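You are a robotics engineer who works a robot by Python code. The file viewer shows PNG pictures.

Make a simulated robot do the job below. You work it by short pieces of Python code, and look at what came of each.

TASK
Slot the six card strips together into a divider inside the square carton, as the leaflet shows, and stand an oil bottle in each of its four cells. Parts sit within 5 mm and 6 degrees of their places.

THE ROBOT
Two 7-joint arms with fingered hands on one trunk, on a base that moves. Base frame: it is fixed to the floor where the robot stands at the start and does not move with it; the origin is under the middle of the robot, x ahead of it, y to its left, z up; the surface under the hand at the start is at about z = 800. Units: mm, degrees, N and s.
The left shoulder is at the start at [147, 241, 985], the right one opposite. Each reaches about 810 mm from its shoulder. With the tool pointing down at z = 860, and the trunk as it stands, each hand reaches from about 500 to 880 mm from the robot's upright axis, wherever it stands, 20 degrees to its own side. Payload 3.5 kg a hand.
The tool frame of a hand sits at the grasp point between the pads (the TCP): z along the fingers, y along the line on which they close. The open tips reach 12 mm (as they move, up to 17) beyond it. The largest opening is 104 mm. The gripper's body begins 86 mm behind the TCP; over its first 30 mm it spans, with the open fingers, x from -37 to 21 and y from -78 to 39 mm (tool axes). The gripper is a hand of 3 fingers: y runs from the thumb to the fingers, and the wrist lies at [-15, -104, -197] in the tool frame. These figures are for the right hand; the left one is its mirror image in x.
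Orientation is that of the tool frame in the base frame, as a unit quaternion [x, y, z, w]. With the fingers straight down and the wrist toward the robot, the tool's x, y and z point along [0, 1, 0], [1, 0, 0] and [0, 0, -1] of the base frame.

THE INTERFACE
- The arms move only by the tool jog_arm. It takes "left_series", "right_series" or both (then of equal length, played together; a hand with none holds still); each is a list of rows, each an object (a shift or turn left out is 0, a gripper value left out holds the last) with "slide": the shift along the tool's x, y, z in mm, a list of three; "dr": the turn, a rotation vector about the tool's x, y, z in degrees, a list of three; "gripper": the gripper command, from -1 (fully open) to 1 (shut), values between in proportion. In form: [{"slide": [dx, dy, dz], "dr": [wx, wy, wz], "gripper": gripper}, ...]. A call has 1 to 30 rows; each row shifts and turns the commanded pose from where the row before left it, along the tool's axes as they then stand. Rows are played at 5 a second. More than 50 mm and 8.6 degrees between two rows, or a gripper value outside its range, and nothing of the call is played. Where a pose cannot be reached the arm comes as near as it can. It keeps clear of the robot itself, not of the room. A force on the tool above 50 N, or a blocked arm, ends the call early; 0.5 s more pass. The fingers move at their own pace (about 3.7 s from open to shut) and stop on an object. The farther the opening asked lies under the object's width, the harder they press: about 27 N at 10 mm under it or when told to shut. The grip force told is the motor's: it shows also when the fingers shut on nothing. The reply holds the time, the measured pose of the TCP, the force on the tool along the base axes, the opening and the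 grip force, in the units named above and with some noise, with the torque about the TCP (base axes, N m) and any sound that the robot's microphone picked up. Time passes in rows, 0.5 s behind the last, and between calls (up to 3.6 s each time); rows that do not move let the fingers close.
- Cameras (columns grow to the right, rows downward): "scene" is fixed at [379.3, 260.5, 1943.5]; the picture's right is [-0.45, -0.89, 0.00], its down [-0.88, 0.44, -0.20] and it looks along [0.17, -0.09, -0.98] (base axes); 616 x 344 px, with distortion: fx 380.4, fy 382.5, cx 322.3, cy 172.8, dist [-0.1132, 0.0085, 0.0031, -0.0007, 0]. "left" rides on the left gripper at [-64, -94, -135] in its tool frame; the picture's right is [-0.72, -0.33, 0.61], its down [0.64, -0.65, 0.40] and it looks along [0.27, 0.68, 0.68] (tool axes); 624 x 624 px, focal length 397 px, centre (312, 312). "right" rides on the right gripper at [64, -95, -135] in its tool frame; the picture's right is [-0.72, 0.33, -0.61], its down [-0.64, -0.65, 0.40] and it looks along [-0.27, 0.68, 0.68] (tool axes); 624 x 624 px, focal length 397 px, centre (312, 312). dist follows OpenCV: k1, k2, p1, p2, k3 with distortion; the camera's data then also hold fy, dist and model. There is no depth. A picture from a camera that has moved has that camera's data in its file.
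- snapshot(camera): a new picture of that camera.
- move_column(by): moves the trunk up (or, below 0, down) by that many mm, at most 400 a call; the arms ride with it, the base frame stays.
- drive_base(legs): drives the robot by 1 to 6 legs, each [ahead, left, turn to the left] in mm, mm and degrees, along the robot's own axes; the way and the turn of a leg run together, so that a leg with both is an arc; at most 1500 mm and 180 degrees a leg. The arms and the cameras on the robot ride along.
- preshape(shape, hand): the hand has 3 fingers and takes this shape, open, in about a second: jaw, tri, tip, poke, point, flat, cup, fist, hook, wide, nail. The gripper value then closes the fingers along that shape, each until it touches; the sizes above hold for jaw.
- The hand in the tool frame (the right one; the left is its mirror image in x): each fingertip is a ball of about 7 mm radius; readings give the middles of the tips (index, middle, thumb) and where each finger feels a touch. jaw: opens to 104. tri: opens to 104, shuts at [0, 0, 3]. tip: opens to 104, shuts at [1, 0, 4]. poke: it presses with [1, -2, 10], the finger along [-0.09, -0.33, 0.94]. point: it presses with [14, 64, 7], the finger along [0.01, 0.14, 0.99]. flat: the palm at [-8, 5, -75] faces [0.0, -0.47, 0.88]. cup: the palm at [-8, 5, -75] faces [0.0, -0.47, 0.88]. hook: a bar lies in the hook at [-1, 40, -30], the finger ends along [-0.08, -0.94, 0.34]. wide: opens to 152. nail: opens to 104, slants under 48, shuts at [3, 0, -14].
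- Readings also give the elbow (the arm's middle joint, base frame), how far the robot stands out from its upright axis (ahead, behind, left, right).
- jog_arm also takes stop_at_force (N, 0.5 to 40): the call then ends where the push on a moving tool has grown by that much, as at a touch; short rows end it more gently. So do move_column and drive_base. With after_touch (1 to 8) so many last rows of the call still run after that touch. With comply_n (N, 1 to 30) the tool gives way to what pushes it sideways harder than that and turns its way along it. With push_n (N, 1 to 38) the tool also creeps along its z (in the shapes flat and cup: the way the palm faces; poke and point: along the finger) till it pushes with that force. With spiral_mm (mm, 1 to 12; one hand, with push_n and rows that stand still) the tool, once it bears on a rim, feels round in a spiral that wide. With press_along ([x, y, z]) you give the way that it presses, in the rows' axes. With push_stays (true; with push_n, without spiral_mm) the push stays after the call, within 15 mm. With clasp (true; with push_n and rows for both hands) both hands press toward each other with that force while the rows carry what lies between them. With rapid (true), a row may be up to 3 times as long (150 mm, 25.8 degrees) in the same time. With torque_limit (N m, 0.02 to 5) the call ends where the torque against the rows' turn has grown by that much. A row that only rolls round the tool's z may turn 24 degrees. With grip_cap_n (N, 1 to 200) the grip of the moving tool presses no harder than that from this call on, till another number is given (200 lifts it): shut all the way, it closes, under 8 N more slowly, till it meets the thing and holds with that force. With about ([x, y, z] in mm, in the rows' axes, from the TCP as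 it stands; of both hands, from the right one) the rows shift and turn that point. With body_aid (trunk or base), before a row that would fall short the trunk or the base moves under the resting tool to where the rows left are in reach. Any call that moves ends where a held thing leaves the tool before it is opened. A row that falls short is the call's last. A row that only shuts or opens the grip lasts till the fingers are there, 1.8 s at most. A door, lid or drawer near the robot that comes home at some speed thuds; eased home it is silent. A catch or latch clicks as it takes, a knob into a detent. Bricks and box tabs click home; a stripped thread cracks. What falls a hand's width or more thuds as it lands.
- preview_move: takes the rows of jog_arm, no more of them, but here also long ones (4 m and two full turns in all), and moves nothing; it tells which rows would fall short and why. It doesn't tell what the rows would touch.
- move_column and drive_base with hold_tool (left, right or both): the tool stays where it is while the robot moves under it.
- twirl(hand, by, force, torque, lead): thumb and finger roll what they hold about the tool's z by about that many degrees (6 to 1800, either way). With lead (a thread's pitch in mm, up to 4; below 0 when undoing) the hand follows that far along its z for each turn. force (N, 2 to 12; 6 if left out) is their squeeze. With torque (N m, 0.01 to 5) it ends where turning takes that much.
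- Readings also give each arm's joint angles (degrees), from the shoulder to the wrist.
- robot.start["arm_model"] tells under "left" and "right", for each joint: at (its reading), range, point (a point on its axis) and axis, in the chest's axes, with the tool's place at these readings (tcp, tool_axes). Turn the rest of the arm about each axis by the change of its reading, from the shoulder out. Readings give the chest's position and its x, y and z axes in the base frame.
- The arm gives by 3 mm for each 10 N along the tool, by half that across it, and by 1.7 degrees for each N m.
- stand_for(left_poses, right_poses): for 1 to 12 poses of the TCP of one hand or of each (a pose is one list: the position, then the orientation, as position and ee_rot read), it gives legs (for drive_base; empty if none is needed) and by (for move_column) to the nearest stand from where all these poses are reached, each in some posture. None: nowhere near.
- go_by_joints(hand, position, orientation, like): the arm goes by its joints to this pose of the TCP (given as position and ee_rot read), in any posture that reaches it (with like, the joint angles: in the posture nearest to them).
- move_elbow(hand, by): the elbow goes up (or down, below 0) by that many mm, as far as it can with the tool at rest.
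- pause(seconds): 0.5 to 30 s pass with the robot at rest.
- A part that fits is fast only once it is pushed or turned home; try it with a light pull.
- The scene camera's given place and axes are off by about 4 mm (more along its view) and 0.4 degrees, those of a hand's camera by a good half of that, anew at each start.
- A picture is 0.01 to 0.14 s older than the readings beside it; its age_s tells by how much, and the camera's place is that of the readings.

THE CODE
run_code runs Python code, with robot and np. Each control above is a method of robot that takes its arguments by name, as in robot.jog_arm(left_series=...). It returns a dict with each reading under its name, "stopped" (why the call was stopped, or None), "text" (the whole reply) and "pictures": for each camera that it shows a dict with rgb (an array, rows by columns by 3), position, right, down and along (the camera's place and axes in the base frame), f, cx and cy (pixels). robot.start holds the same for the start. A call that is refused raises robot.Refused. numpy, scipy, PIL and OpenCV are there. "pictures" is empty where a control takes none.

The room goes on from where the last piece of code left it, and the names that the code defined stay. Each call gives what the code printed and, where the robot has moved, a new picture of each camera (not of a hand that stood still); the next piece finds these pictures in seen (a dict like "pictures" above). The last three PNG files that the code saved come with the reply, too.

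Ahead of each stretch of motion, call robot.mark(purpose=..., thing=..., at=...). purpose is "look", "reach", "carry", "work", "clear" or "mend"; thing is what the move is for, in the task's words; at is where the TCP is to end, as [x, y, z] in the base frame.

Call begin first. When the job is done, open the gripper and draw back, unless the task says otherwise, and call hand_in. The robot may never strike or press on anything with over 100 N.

Request:
begin()

```text
The code runs in /workdir/runs/start0.
t: 0.0
left_position: [430.2, 368.1, 1141.4]
left_ee_rot: [0.707, 0.707, 0.001, 0.0]
left_contact_force: [0.3, -0.1, 0.5]
left_ft_torque: [0.01, 0.01, -0.02]
left_grip_width: 103.8
left_grasp_force: 0.1
left_shape: jaw
left_fingertips: [[-6.5, 57.8, 3.0], [10.6, 58.7, 4.3], [-0.7, -59.3, 2.2]]
left_joint angles: [166.8, 66.6, -80.5, 98.5, 102.4, -115.2, 35.4]
left_elbow: [224.2, 505.7, 1105.6]
right_position: [465.5, -82.7, 1122.6]
right_ee_rot: [0.707, 0.707, 0.0, 0.0]
right_contact_force: [-0.9, -0.4, 0.4]
right_ft_torque: [0.03, 0.03, 0.01]
right_grip_width: 103.4
right_grasp_force: 0.1
right_shape: jaw
right_fingertips: [[6.4, 57.4, 3.3], [-11.6, 58.5, 4.4], [-0.2, -58.6, 1.7]]
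right_joint angles: [149.1, 23.0, -64.8, 98.4, -84.8, 115.2, -103.2]
right_elbow: [366.2, -335.3, 1170.1]
trunk travel left (down, up): [-86.0, 668.0]
robot x, y, heading: [0.6, 0.2, -0.1]
stands out: [542.0, 240.0, 572.0, 404.0]
chest position: [128.7, 0.4, 992.1]
chest axes: [[0.934, 0.0, -0.3573], [0.0, 1.0, 0.0], [0.3573, 0.0, 0.934]]
at 0 s; pictures: scene, right, left
```

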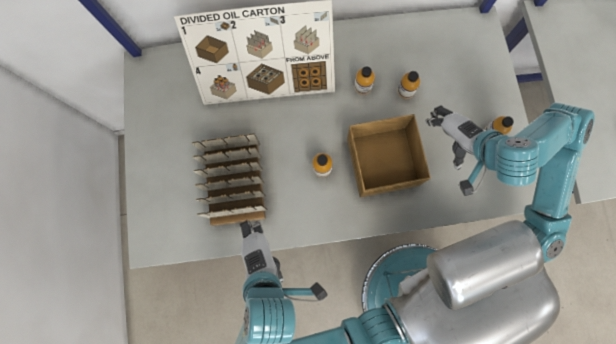

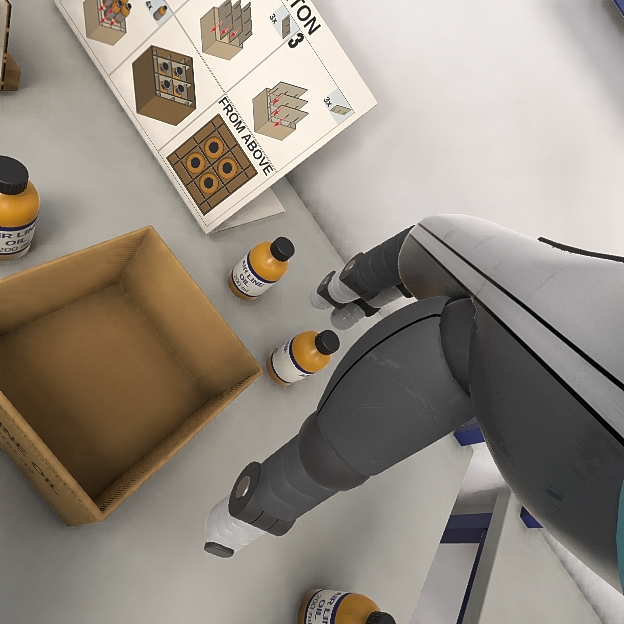

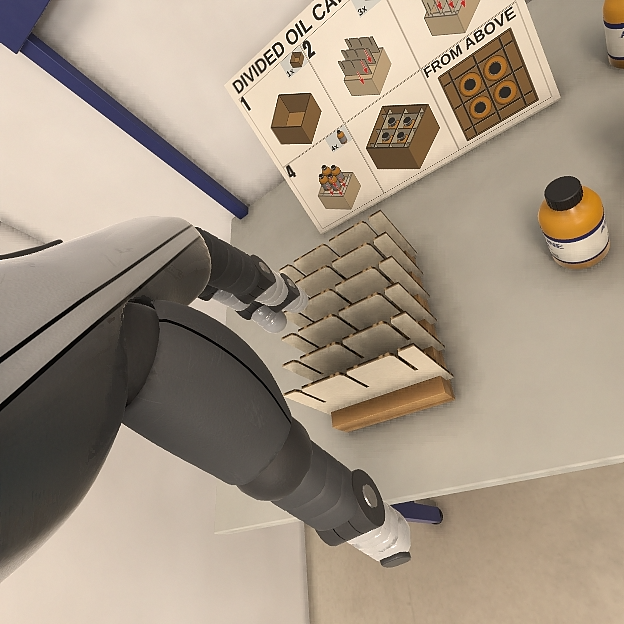

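```python
import numpy as np, cv2, json
from PIL import Image
s=robot.start
print([k for k in s.keys()])
for c,p in s['pictures'].items():
    print(c,{k:(v if k!='rgb' else v.shape) for k,v in p.items()})
print(json.dumps(s['arm_model'],default=lambda o:np.asarray(o).tolist()))
def crop(img,box,scale,name):
    im=Image.fromarray(np.asarray(img).astype(np.uint8)).crop(box)
    im=im.resize((int(im.width*scale),int(im.height*scale)),Image.BICUBIC)
    im.save(name); return im
P=s['pictures']
crop(P['left']['rgb'],(220,0,570,240),4,'a.png')
crop(P['right']['rgb'],(60,0,390,240),4,'b.png')
crop(P['left']['rgb'],(260,190,480,450),5,'c.png')
```

```text
['stopped', 'text', 't', 'left_position', 'left_ee_rot', 'left_contact_force', 'left_ft_torque', 'left_grip_width', 'left_grasp_force', 'left_shape', 'left_fingertips', 'left_joint angles', 'left_elbow', 'right_position', 'right_ee_rot', 'right_contact_force', 'right_ft_torque', 'right_grip_width', 'right_grasp_force', 'right_shape', 'right_fingertips', 'right_joint angles', 'right_elbow', 'trunk travel left (down, up)', 'robot x, y, heading', 'stands out', 'chest position', 'chest axes', 'pictures', 'arm_model']
scene {'position': array([ 379.3,  260.5, 1943.5]), 'right': array([-0.4496, -0.8932,  0.    ]), 'down': array([-0.8761,  0.4409, -0.1951]), 'along': array([ 0.1742, -0.0877, -0.9808]), 'f': 380.4, 'cx': 322.3, 'cy': 172.8, 'fy': 382.5, 'dist': array([-0.1132,  0.0085,  0.0031, -0.0007,  0.    ]), 'model': 'radial', 'age_s': 0.111, 'rgb': (344, 616, 3)}
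right {'position': array([ 370.1,  -19.5, 1259.4]), 'right': array([ 0.3253, -0.7198,  0.6132]), 'down': array([-0.6532, -0.64  , -0.4047]), 'along': array([ 0.6838, -0.2689, -0.6783]), 'f': 397.2, 'cx': 312.0, 'cy': 312.0, 'age_s': 0.091, 'rgb': (624, 624, 3)}
left {'position': array([ 337.2,  304.7, 1279. ]), 'right': array([-0.3244, -0.7192, -0.6145]), 'down': array([-0.6532,  0.6401, -0.4045]), 'along': array([ 0.6842,  0.2702, -0.6774]), 'f': 397.2, 'cx': 312.0, 'cy': 312.0, 'age_s': 0.092, 'rgb': (624, 624, 3)}
{"left": {"at": [166.81, 66.58, -80.5, 98.52, 102.36, -115.17, 35.38], "range": [[-66.0, 170.0], [-23.0, 147.0], [-147.0, 147.0], [2.0, 144.0], [-164.0, 164.0], [-115.0, 115.0], [-172.0, 172.0]], "point": [[20.0, 173.5, 0.0], [20.0, 240.5, 0.0], [28.2, 323.5, 35.0], [48.7, 506.0, 143.1], [54.3, 483.8, 233.9], [60.3, 384.6, 395.0], [106.9, 384.6, 365.8]], "axis": [[0.0, -1.0, 0.0], [-0.9736, 0.0, 0.2282], [-0.0907, -0.9176, -0.387], [0.9948, -0.0656, -0.0776], [-0.0319, 0.5237, -0.8513], [-0.3072, -0.8157, -0.4902], [-0.8472, -0.0002, 0.5312]], "slides": [false, false, false, false, false, false, false], "tcp": [228.3, 369.5, 248.1], "tool_axes": [[-0.0004, 1.0, -0.0003], [0.9341, 0.0005, 0.3569], [0.3569, -0.0002, -0.9341]]}, "right": {"at": [149.12, 23.05, -64.82, 98.44, -84.78, 115.16, -103.2], "range": [[-66.0, 170.0], [-23.0, 147.0], [-147.0, 147.0], [2.0, 144.0], [-164.0, 164.0], [-115.0, 115.0], [-172.0, 172.0]], "point": [[20.0, -173.5, 0.0], [20.0, -240.5, 0.0], [62.7, -275.9, 71.5], [157.2, -334.7, 253.2], [147.5, -263.8, 313.6], [100.0, -97.0, 389.4], [146.6, -97.0, 360.3]], "axis": [[0.0, -1.0, 0.0], [0.8583, 0.0, -0.5132], [0.4722, -0.3915, 0.7898], [-0.8622, -0.3915, 0.3215], [-0.2507, 0.8812, 0.4008], [-0.5168, 0.2283, -0.8251], [0.8475, 0.0, -0.5308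]], "slides": [false, false, false, false, false, false, false], "tcp": [268.0, -81.9, 242.6], "tool_axes": [[0.0, 1.0, 0.0], [0.934, 0.0, 0.3574], [0.3574, 0.0, -0.934]]}}
at 0 s; pictures: a.png, b.png, c.png
```

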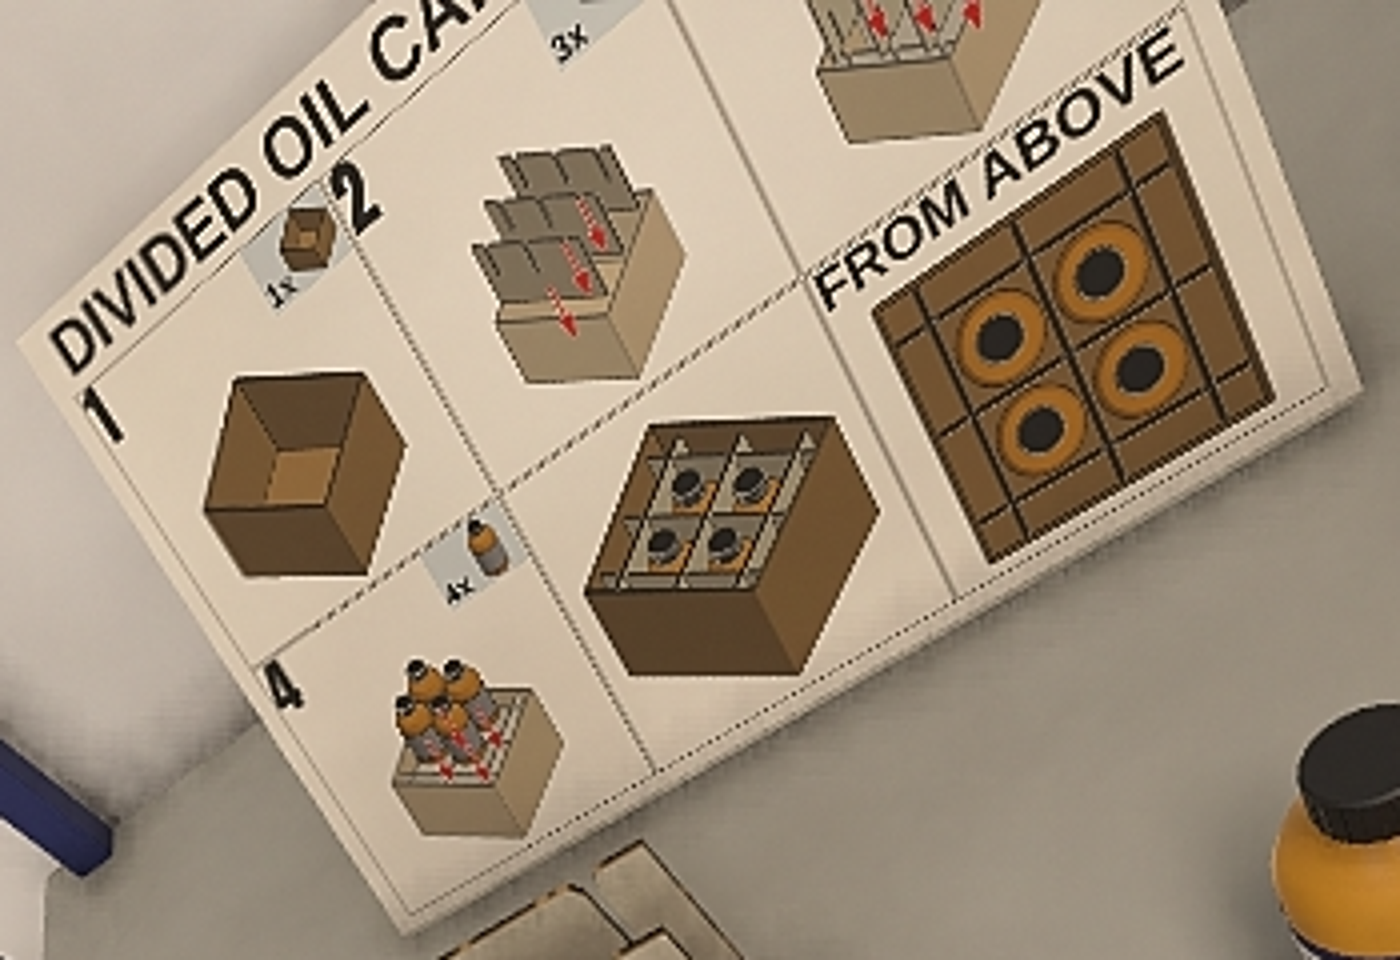

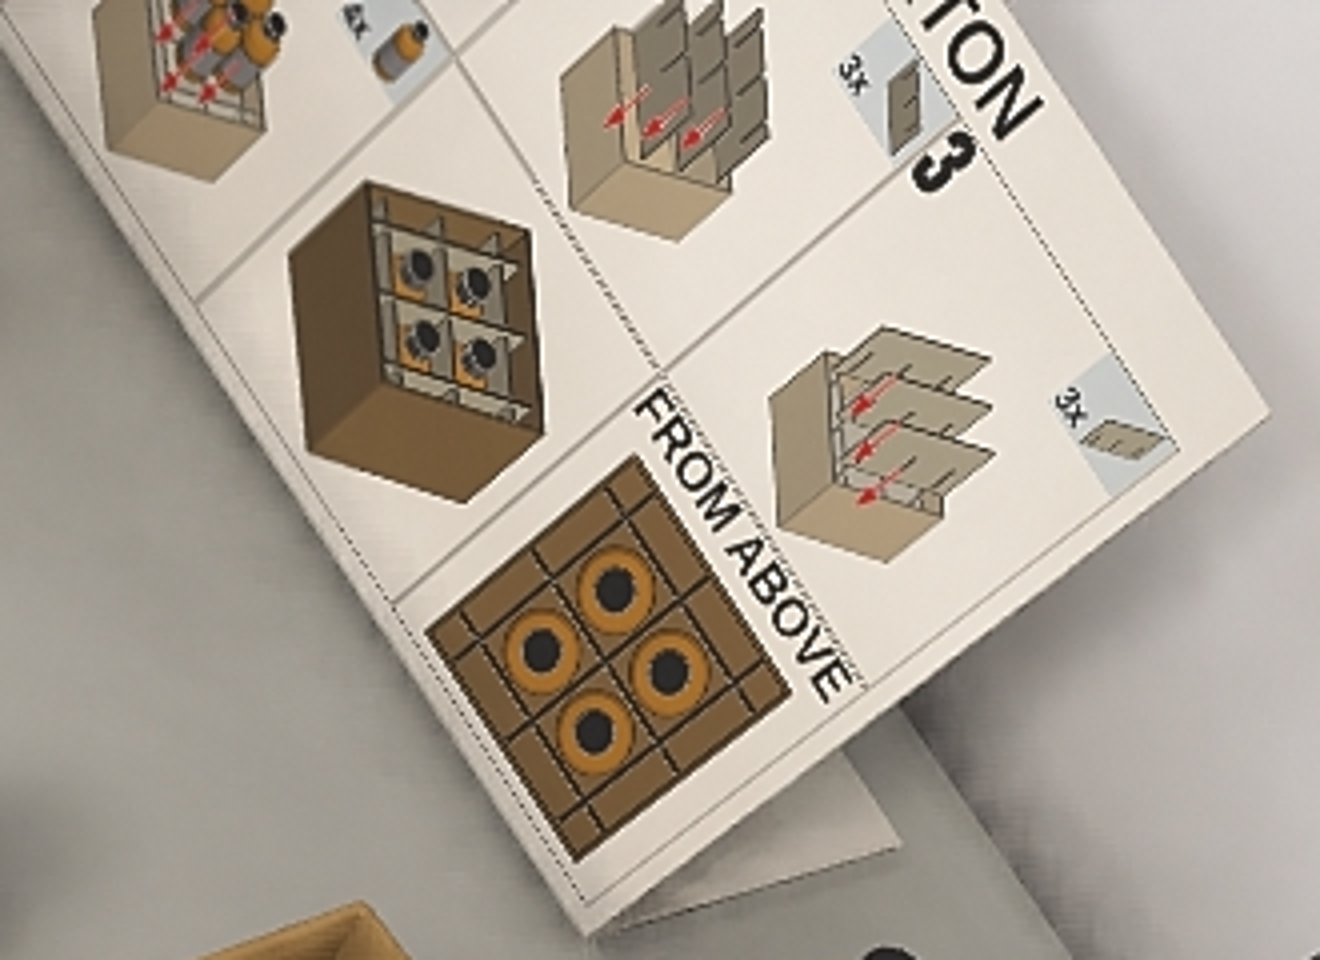

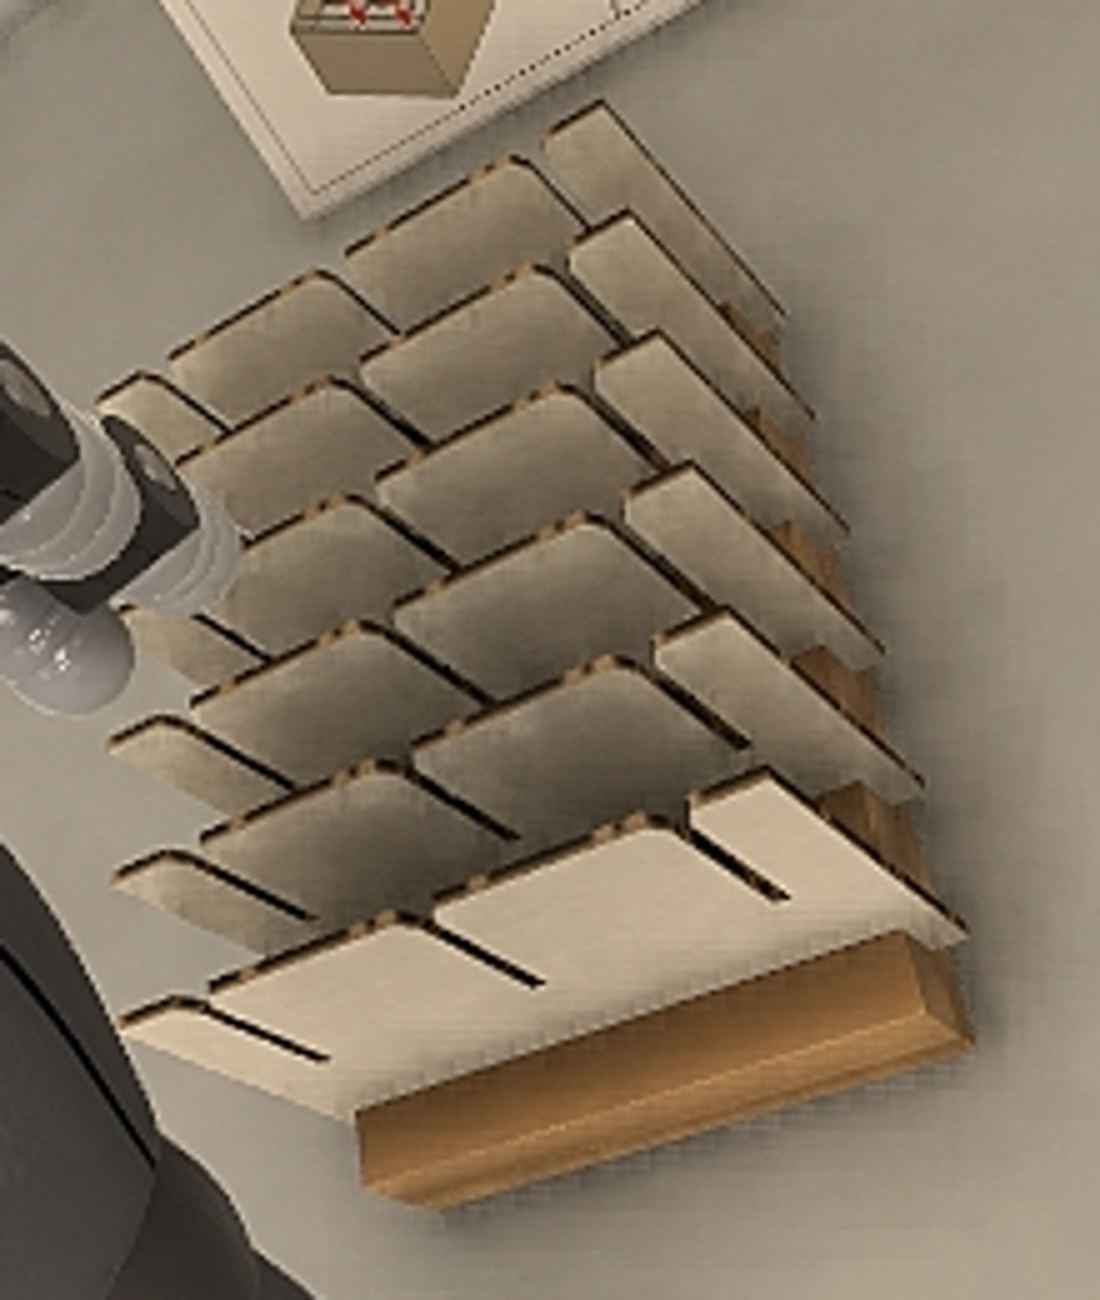

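```python
from scipy.spatial.transform import Rotation as Rot
from scipy.optimize import least_squares
def snap(c,n=1):
    ims=[];ps=[]
    for i in range(n):
        r=robot.snapshot(camera=c); p=r['pictures'][c]; ims.append(p['rgb'].astype(np.float32)); ps.append(p)
    q=dict(ps[-1]); q['rgb']=np.mean(ims,0)
    for k in ('position','right','down','along'): q[k]=np.mean([p[k] for p in ps],0)
    return q
r=robot.snapshot(camera='scene'); print(r['text'], list(r.keys()))
S0=snap('scene',8); L0=snap('left',6); R0=snap('right',6)
print(robot.snapshot(camera='scene')['text'])
crop(S0['rgb'],(170,110,300,240),8,'a.png')
crop(S0['rgb'],(300,50,530,210),6,'b.png')
crop(R0['rgb'],(0,200,360,560),3.5,'c.png')
```

```text
taken ['stopped', 'text', 'taken', 'pictures']
taken
at 0 s; pictures: a.png, b.png, c.png
```

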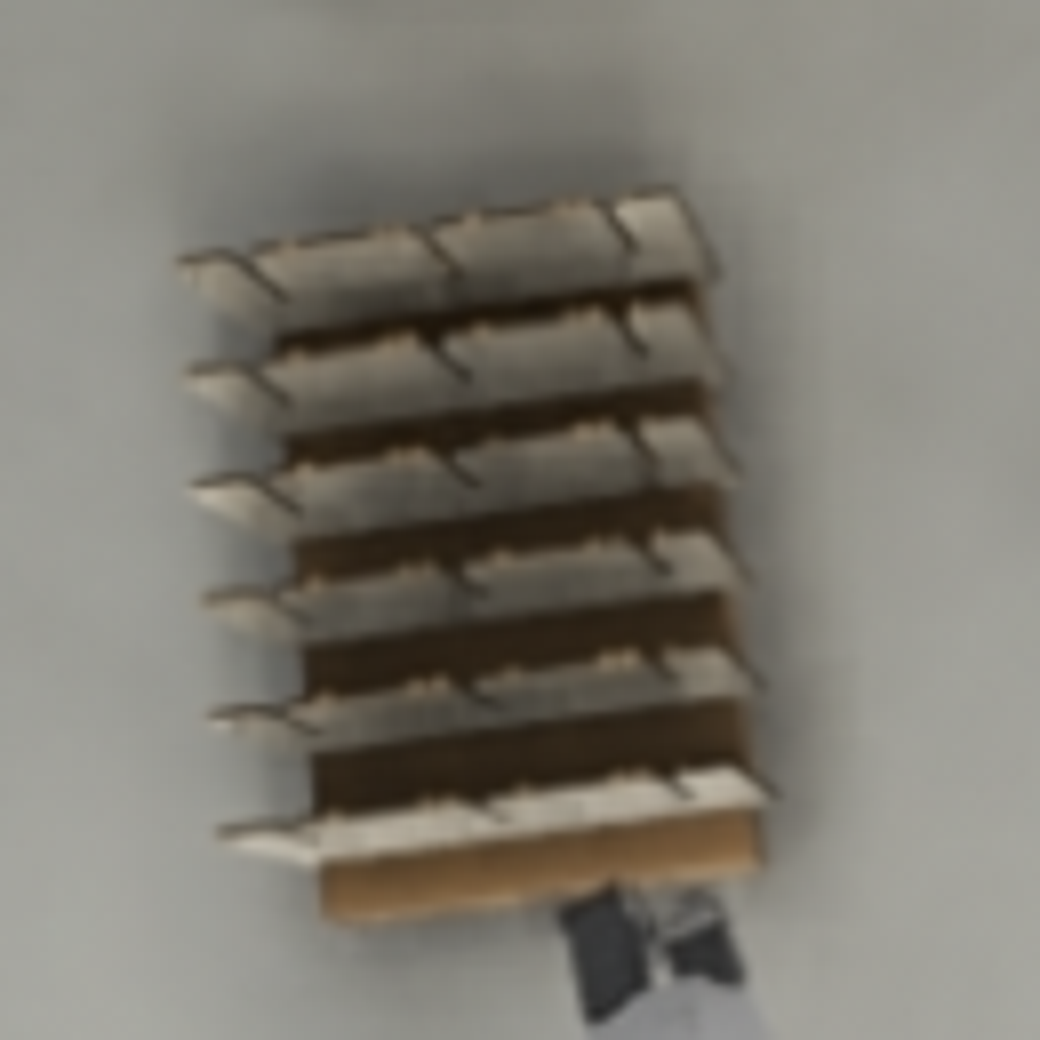

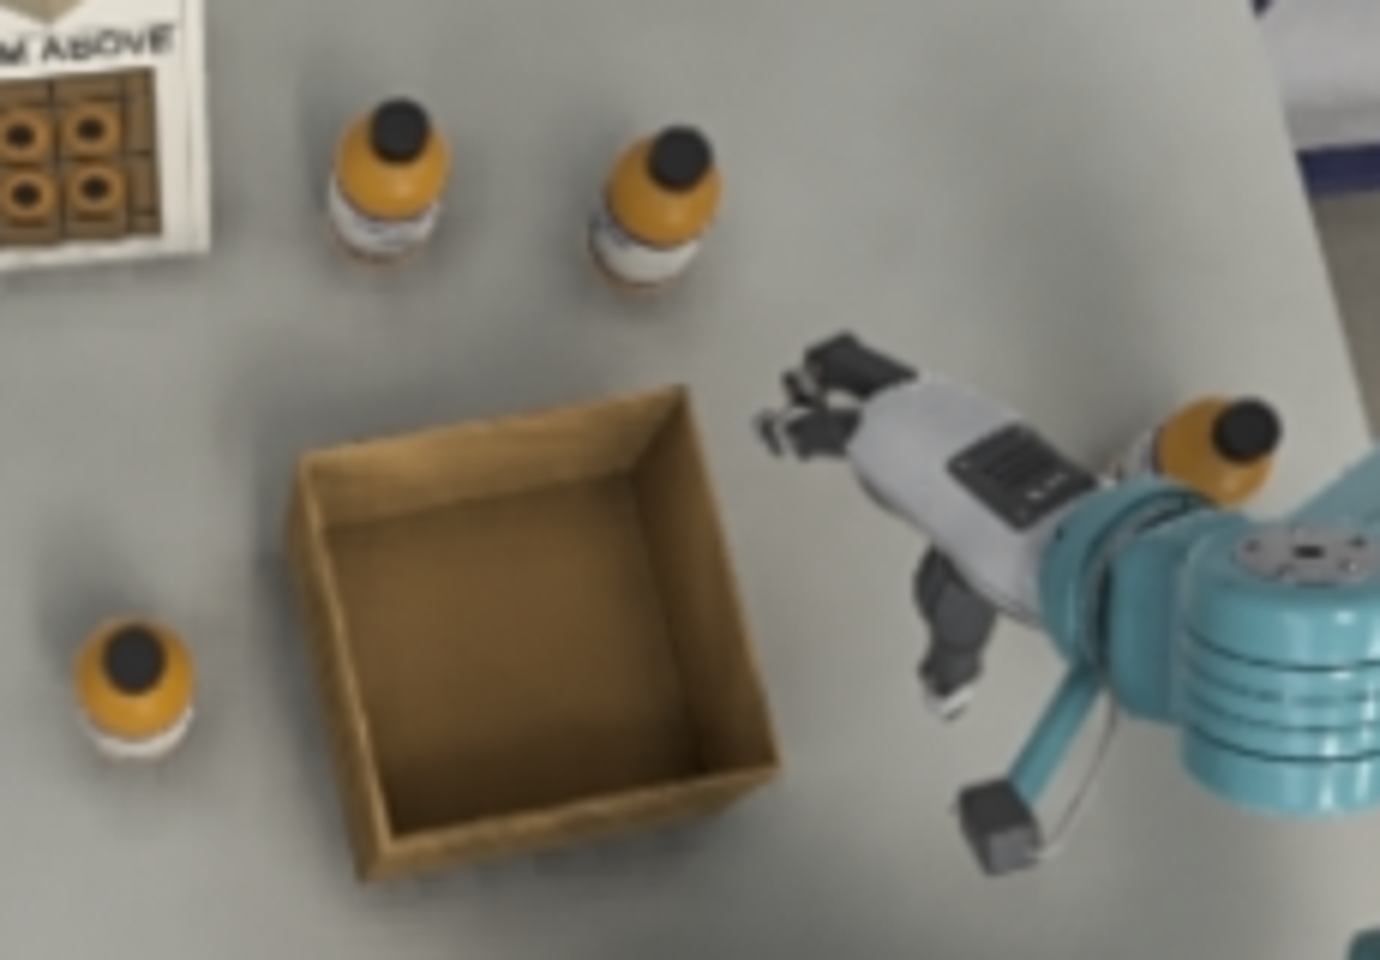

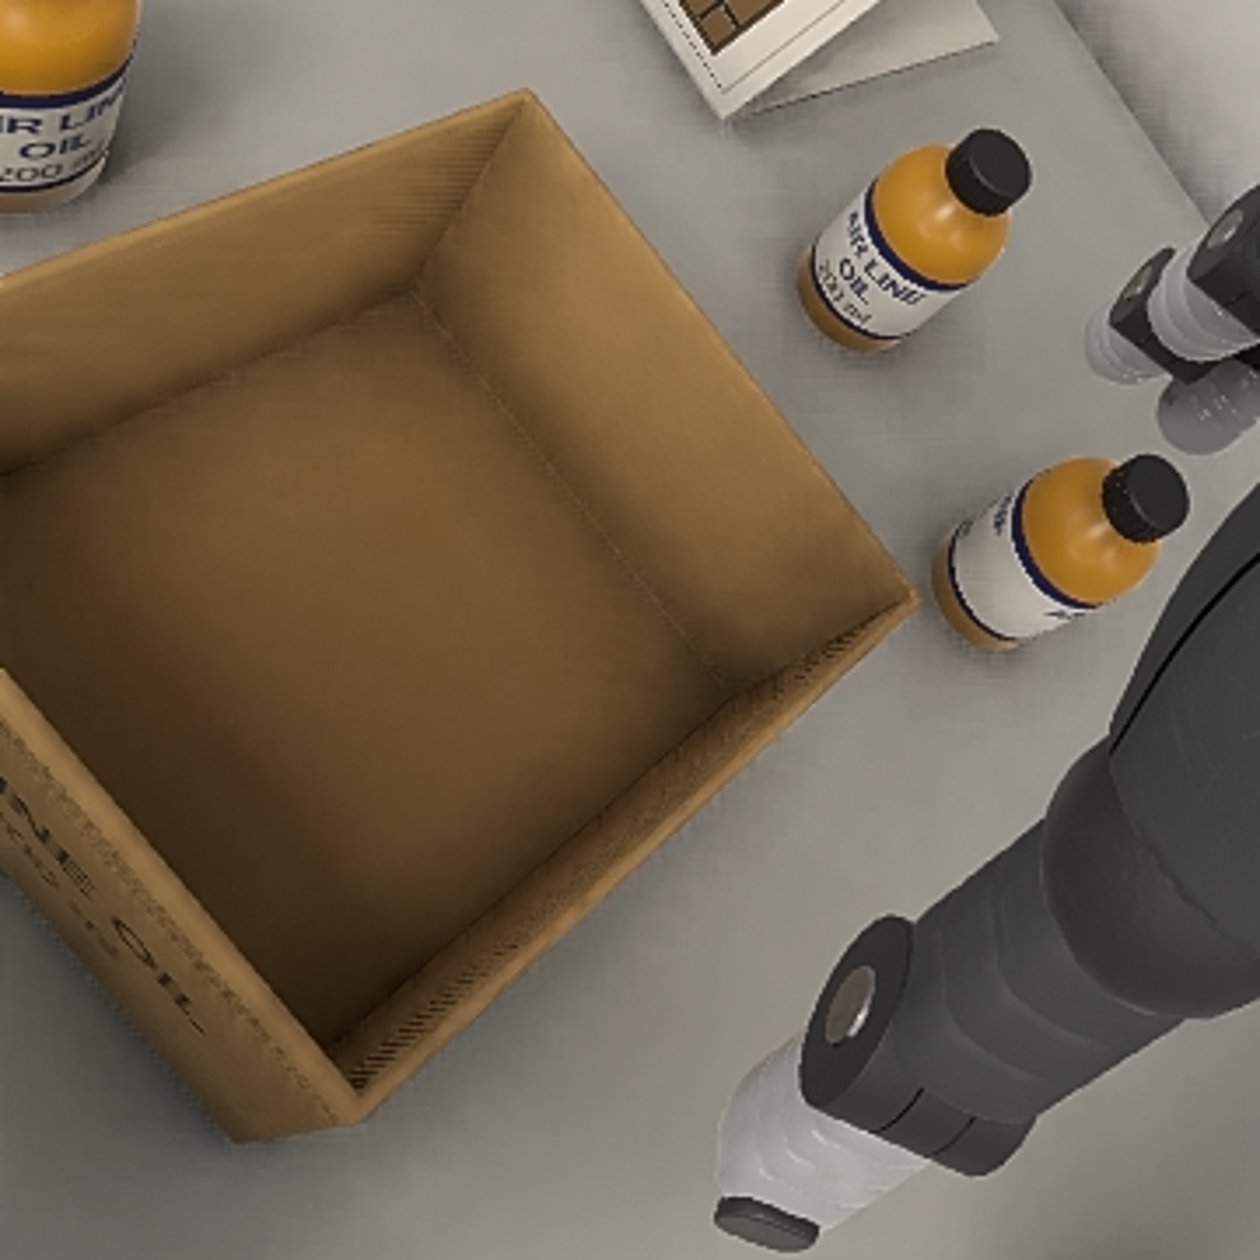

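```python
def camR(p):
    R=np.array([p['right'],p['down'],p['along']],float).T
    u,_,vt=np.linalg.svd(R); return u@vt
def ray(p,uv):
    f=p['f']; fy=p.get('fy',f)
    x=(uv[0]-p['cx'])/f; y=(uv[1]-p['cy'])/fy
    if 'dist' in p and p['dist'] is not None:
        q=cv2.undistortPointsIter(np.array([[[x,y]]],float),np.eye(3),np.array(p['dist'],float),None,None,(3,50,1e-10))[0,0]; x,y=q
    d=camR(p)@np.array([x,y,1.]); return np.array(p['position'],float), d/np.linalg.norm(d)
def proj(p,X):
    X=np.atleast_2d(np.array(X,float)); c=(X-p['position'])@camR(p)
    x=c[:,0]/c[:,2]; y=c[:,1]/c[:,2]
    if 'dist' in p and p['dist'] is not None:
        k1,k2,p1,p2,k3=p['dist']; r2=x*x+y*y; g=1+k1*r2+k2*r2**2+k3*r2**3
        x,y=x*g+2*p1*x*y+p2*(r2+2*x*x), y*g+p1*(r2+2*y*y)+2*p2*x*y
    return np.stack([p['cx']+p['f']*x,p['cy']+p.get('fy',p['f'])*y],1)
def onz(p,uv,z):
    o,d=ray(p,uv); return o+d*(z-o[2])/d[2]
def tri(obs):
    A=np.zeros((3,3));b=np.zeros(3);rs=[ray(p,uv) for p,uv in obs]
    for o,d in rs:
        M=np.eye(3)-np.outer(d,d);A+=M;b+=M@o
    X=np.linalg.solve(A,b)
    return X,[float(np.linalg.norm(np.cross(X-o,d))) for o,d in rs]
np.set_printoptions(precision=1,suppress=True,linewidth=160)
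sb=lambda X,Y:(300+X/6,50+Y/6); rc=lambda X,Y:(X/3.5,200+Y/3.5)
sa=lambda X,Y:(170+X/8,110+Y/8); lc=lambda X,Y:(260+X/5,190+Y/5)
print('carton')
for a,b in [((298,457),(527,87)),((688,384),(921,598)),((783,770),(357,1122))]:
    print(tri([(S0,sb(*a)),(R0,rc(*b))]))
print('inner floor',tri([(S0,sb(634,470)),(R0,rc(728,700))]))
print('bottom',onz(R0,rc(236,1143),800),onz(S0,sb(362,883),800))
print('caps',tri([(S0,sb(402,127)),(R0,rc(996,164))]),tri([(S0,sb(682,155)),(R0,rc(1155,492))]))
print('cap3',tri([(S0,sb(134,654)),(L0,(563,190))]))
print('strips right top')
for a,b in [((675,190),(603,103)),((690,303),(631,212)),((703,416),(660,332)),((716,532),(692,464)),((728,648),(728,610)),((742,766),(768,772))]:
    print(tri([(S0,sa(*a)),(L0,lc(*b))]))
print('left top')
for a,b in [((198,598),(108,742)),((208,717),(112,878)),((216,834),(118,1024))]:
    print(tri([(S0,sa(*a)),(L0,lc(*b))]))
print('bottom right',tri([(S0,sa(778,797)),(L0,lc(968,932))]))
print('slot',tri([(S0,sa(690,797)),(L0,lc(783,897))]),tri([(S0,sa(507,820)),(L0,lc(540,985))]))
```

```text
carton
(array([641.6,  43.6, 932.7]), [1.0652272347072074, 1.0652272347071936])
(array([ 591.5, -134.6,  932.4]), [4.287126916479184, 4.287126916479261])
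(array([410.8, -73.2, 970.9]), [0.7671307251785179, 0.7671307251784413])
inner floor (array([ 585. , -128.1,  824.7]), [4.808223716025206, 4.808223716025062])
bottom [417.2 -81.3 800. ] [463.8  88.9 800. ]
caps (array([771.9, -81.7, 918.8]), [2.7965807702207135, 2.7965807702207504]) (array([ 699.9, -198.8,  916.5]), [3.542150750249265, 3.5421507502492187])
cap3 (array([598.7, 154. , 914.3]), [3.640126677432153, 3.6401266774322267])
strips right top
(array([743. , 292.5, 931.4]), [3.2807646519476155, 3.2807646519475244])
(array([702.8, 304.8, 934.1]), [3.545885542490467, 3.545885542490476])
(array([663.9, 317.4, 936.3]), [3.712102030004168, 3.712102030004302])
(array([624.7, 330. , 939.5]), [3.6829793281313807, 3.6829793281313736])
(array([586.6, 342.5, 941.8]), [3.4916099835770824, 3.4916099835772862])
(array([548.1, 354.5, 945.7]), [3.4214207136395505, 3.4214207136395207])
left top
(array([684.4, 495.4, 936.5]), [1.027665876001398, 1.0276658760016164])
(array([645.1, 507.3, 938.7]), [0.7988425088433477, 0.7988425088433699])
(array([608. , 519.9, 939. ]), [0.4037634063669748, 0.4037634063669724])
bottom right (array([550.9, 356.5, 835.1]), [2.4372399809321172, 2.4372399809321386])
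slot (array([556.1, 378.4, 889.8]), [1.4567644588167334, 1.456764458816978]) (array([578.2, 439.2, 886.4]), [0.9075208799749754, 0.9075208799751002])
at 0 s; pictures: none, as the robot has not moved
```

```python
from PIL import ImageDraw
def gcrop(p,box,scale,name,pts=None,lines=None,step=10,gamma=1.0,grid=True):
    img=p['rgb'] if isinstance(p,dict) else p
    img=255*(np.clip(np.asarray(img,float),0,255)/255)**gamma
    im=Image.fromarray(img.astype(np.uint8)).crop(box)
    im=im.resize((int(im.width*scale),int(im.height*scale)),Image.BICUBIC)
    d=ImageDraw.Draw(im)
    if grid:
        for x in range(-(-box[0]//step)*step,box[2],step):
            X=(x-box[0])*scale; d.line([(X,0),(X,8)],fill=(0,255,255)); d.text((X+2,8),str(x),fill=(0,255,255))
        for y in range(-(-box[1]//step)*step,box[3],step):
            Y=(y-box[1])*scale; d.line([(0,Y),(8,Y)],fill=(0,255,255)); d.text((10,Y-4),str(y),fill=(0,255,255))
    T=lambda q:((q[0]-box[0])*scale,(q[1]-box[1])*scale)
    if lines is not None:
        for l in lines: d.line([T(q) for q in l],fill=(0,255,0),width=1)
    if pts is not None:
        for q in pts:
            X,Y=T(q); d.ellipse([X-2,Y-2,X+2,Y+2],outline=(255,0,0))
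    im.save(name); return im
gcrop(L0,(275,330,365,440),12,'a.png',gamma=.8)
gcrop(L0,(365,310,465,410),12,'b.png',gamma=.8)
gcrop(L0,(320,200,440,310),10,'c.png',gamma=.8)
```

```text
at 0 s; pictures: a.png, b.png, c.png
```

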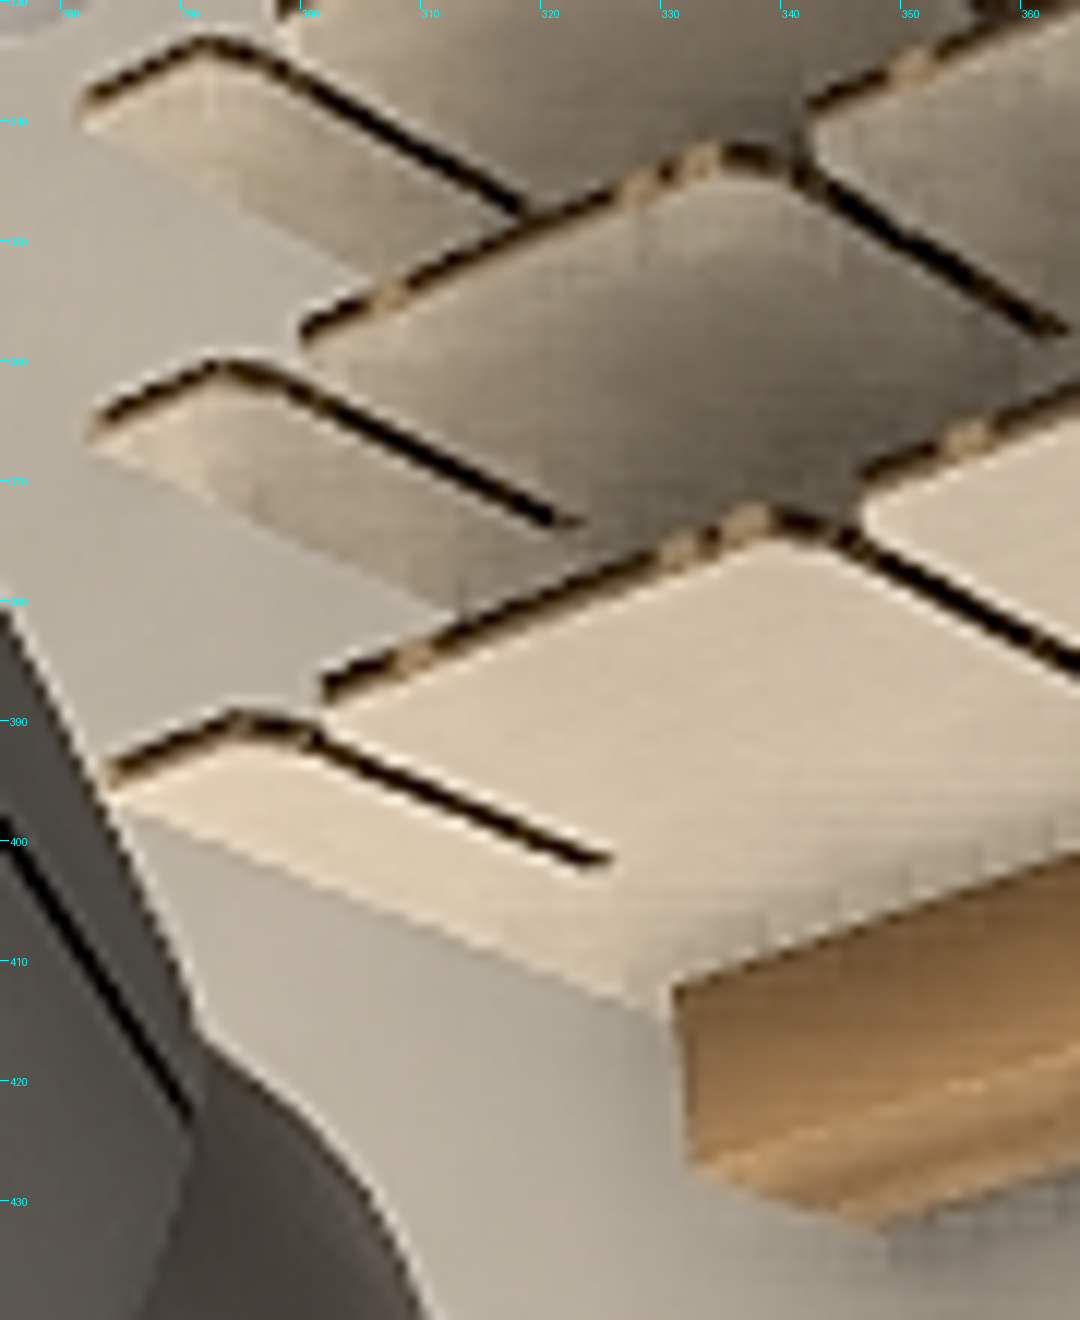

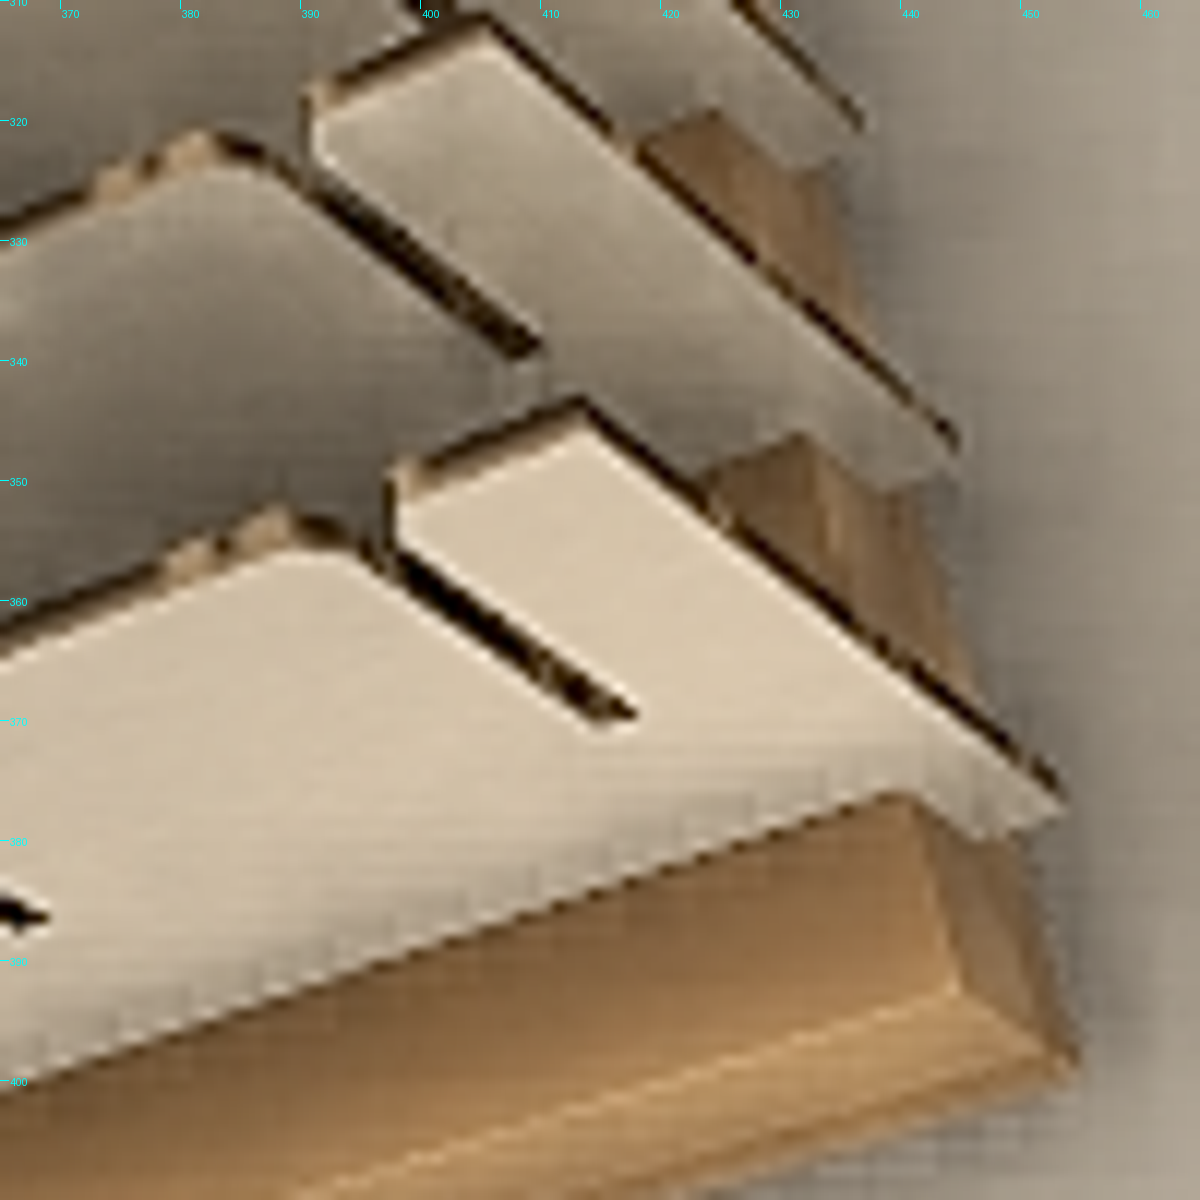

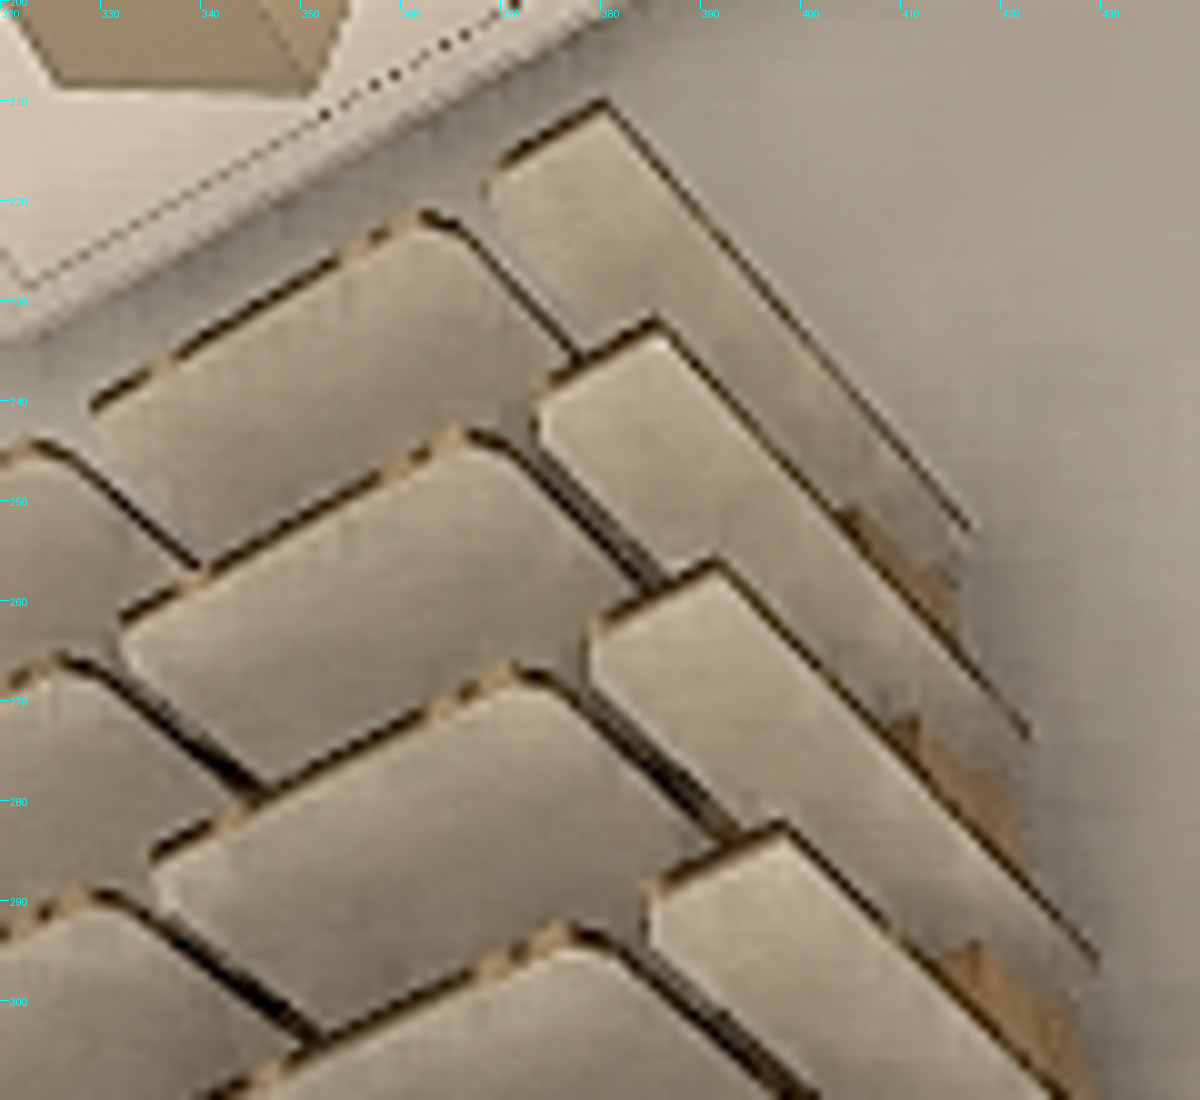

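```python
def rect(p,quad,W,H,name,m=0):
    M=cv2.getPerspectiveTransform(np.float32(np.array(quad)-0.5),np.float32([[m,m],[W-m,m],[W-m,H-m],[m,H-m]]))
    im=cv2.warpPerspective(np.clip(p['rgb'],0,255).astype(np.uint8),M,(W,H),flags=cv2.INTER_CUBIC); Image.fromarray(im).save(name); return im
q=[(60+636/4,453/4),(60+792/4,692/4),(60+577/4,861/4),(60+425/4,631/4)]
im=rect(R0,q,1000,1000,'a.png',50)
M=cv2.getPerspectiveTransform(np.float32(np.array(q)-0.5),np.float32([[1000,700],[1400,700],[1400,1100],[1000,1100]]))
Image.fromarray(cv2.warpPerspective(R0['rgb'].astype(np.uint8),M,(1550,1200),flags=cv2.INTER_CUBIC)).save('b.png')
q=[(220+872/4,312/4),(220+1163/4,111/4),(220+1276/4,399/4),(220+990/4,564/4)]
M=cv2.getPerspectiveTransform(np.float32(np.array(q)-0.5),np.float32([[1100,700],[1500,700],[1500,1100],[1100,1100]]))
Image.fromarray(cv2.warpPerspective(L0['rgb'].astype(np.uint8),M,(1600,1200),flags=cv2.INTER_CUBIC)).save('c.png')
```

```text
at 0 s; pictures: a.png, b.png, c.png
```

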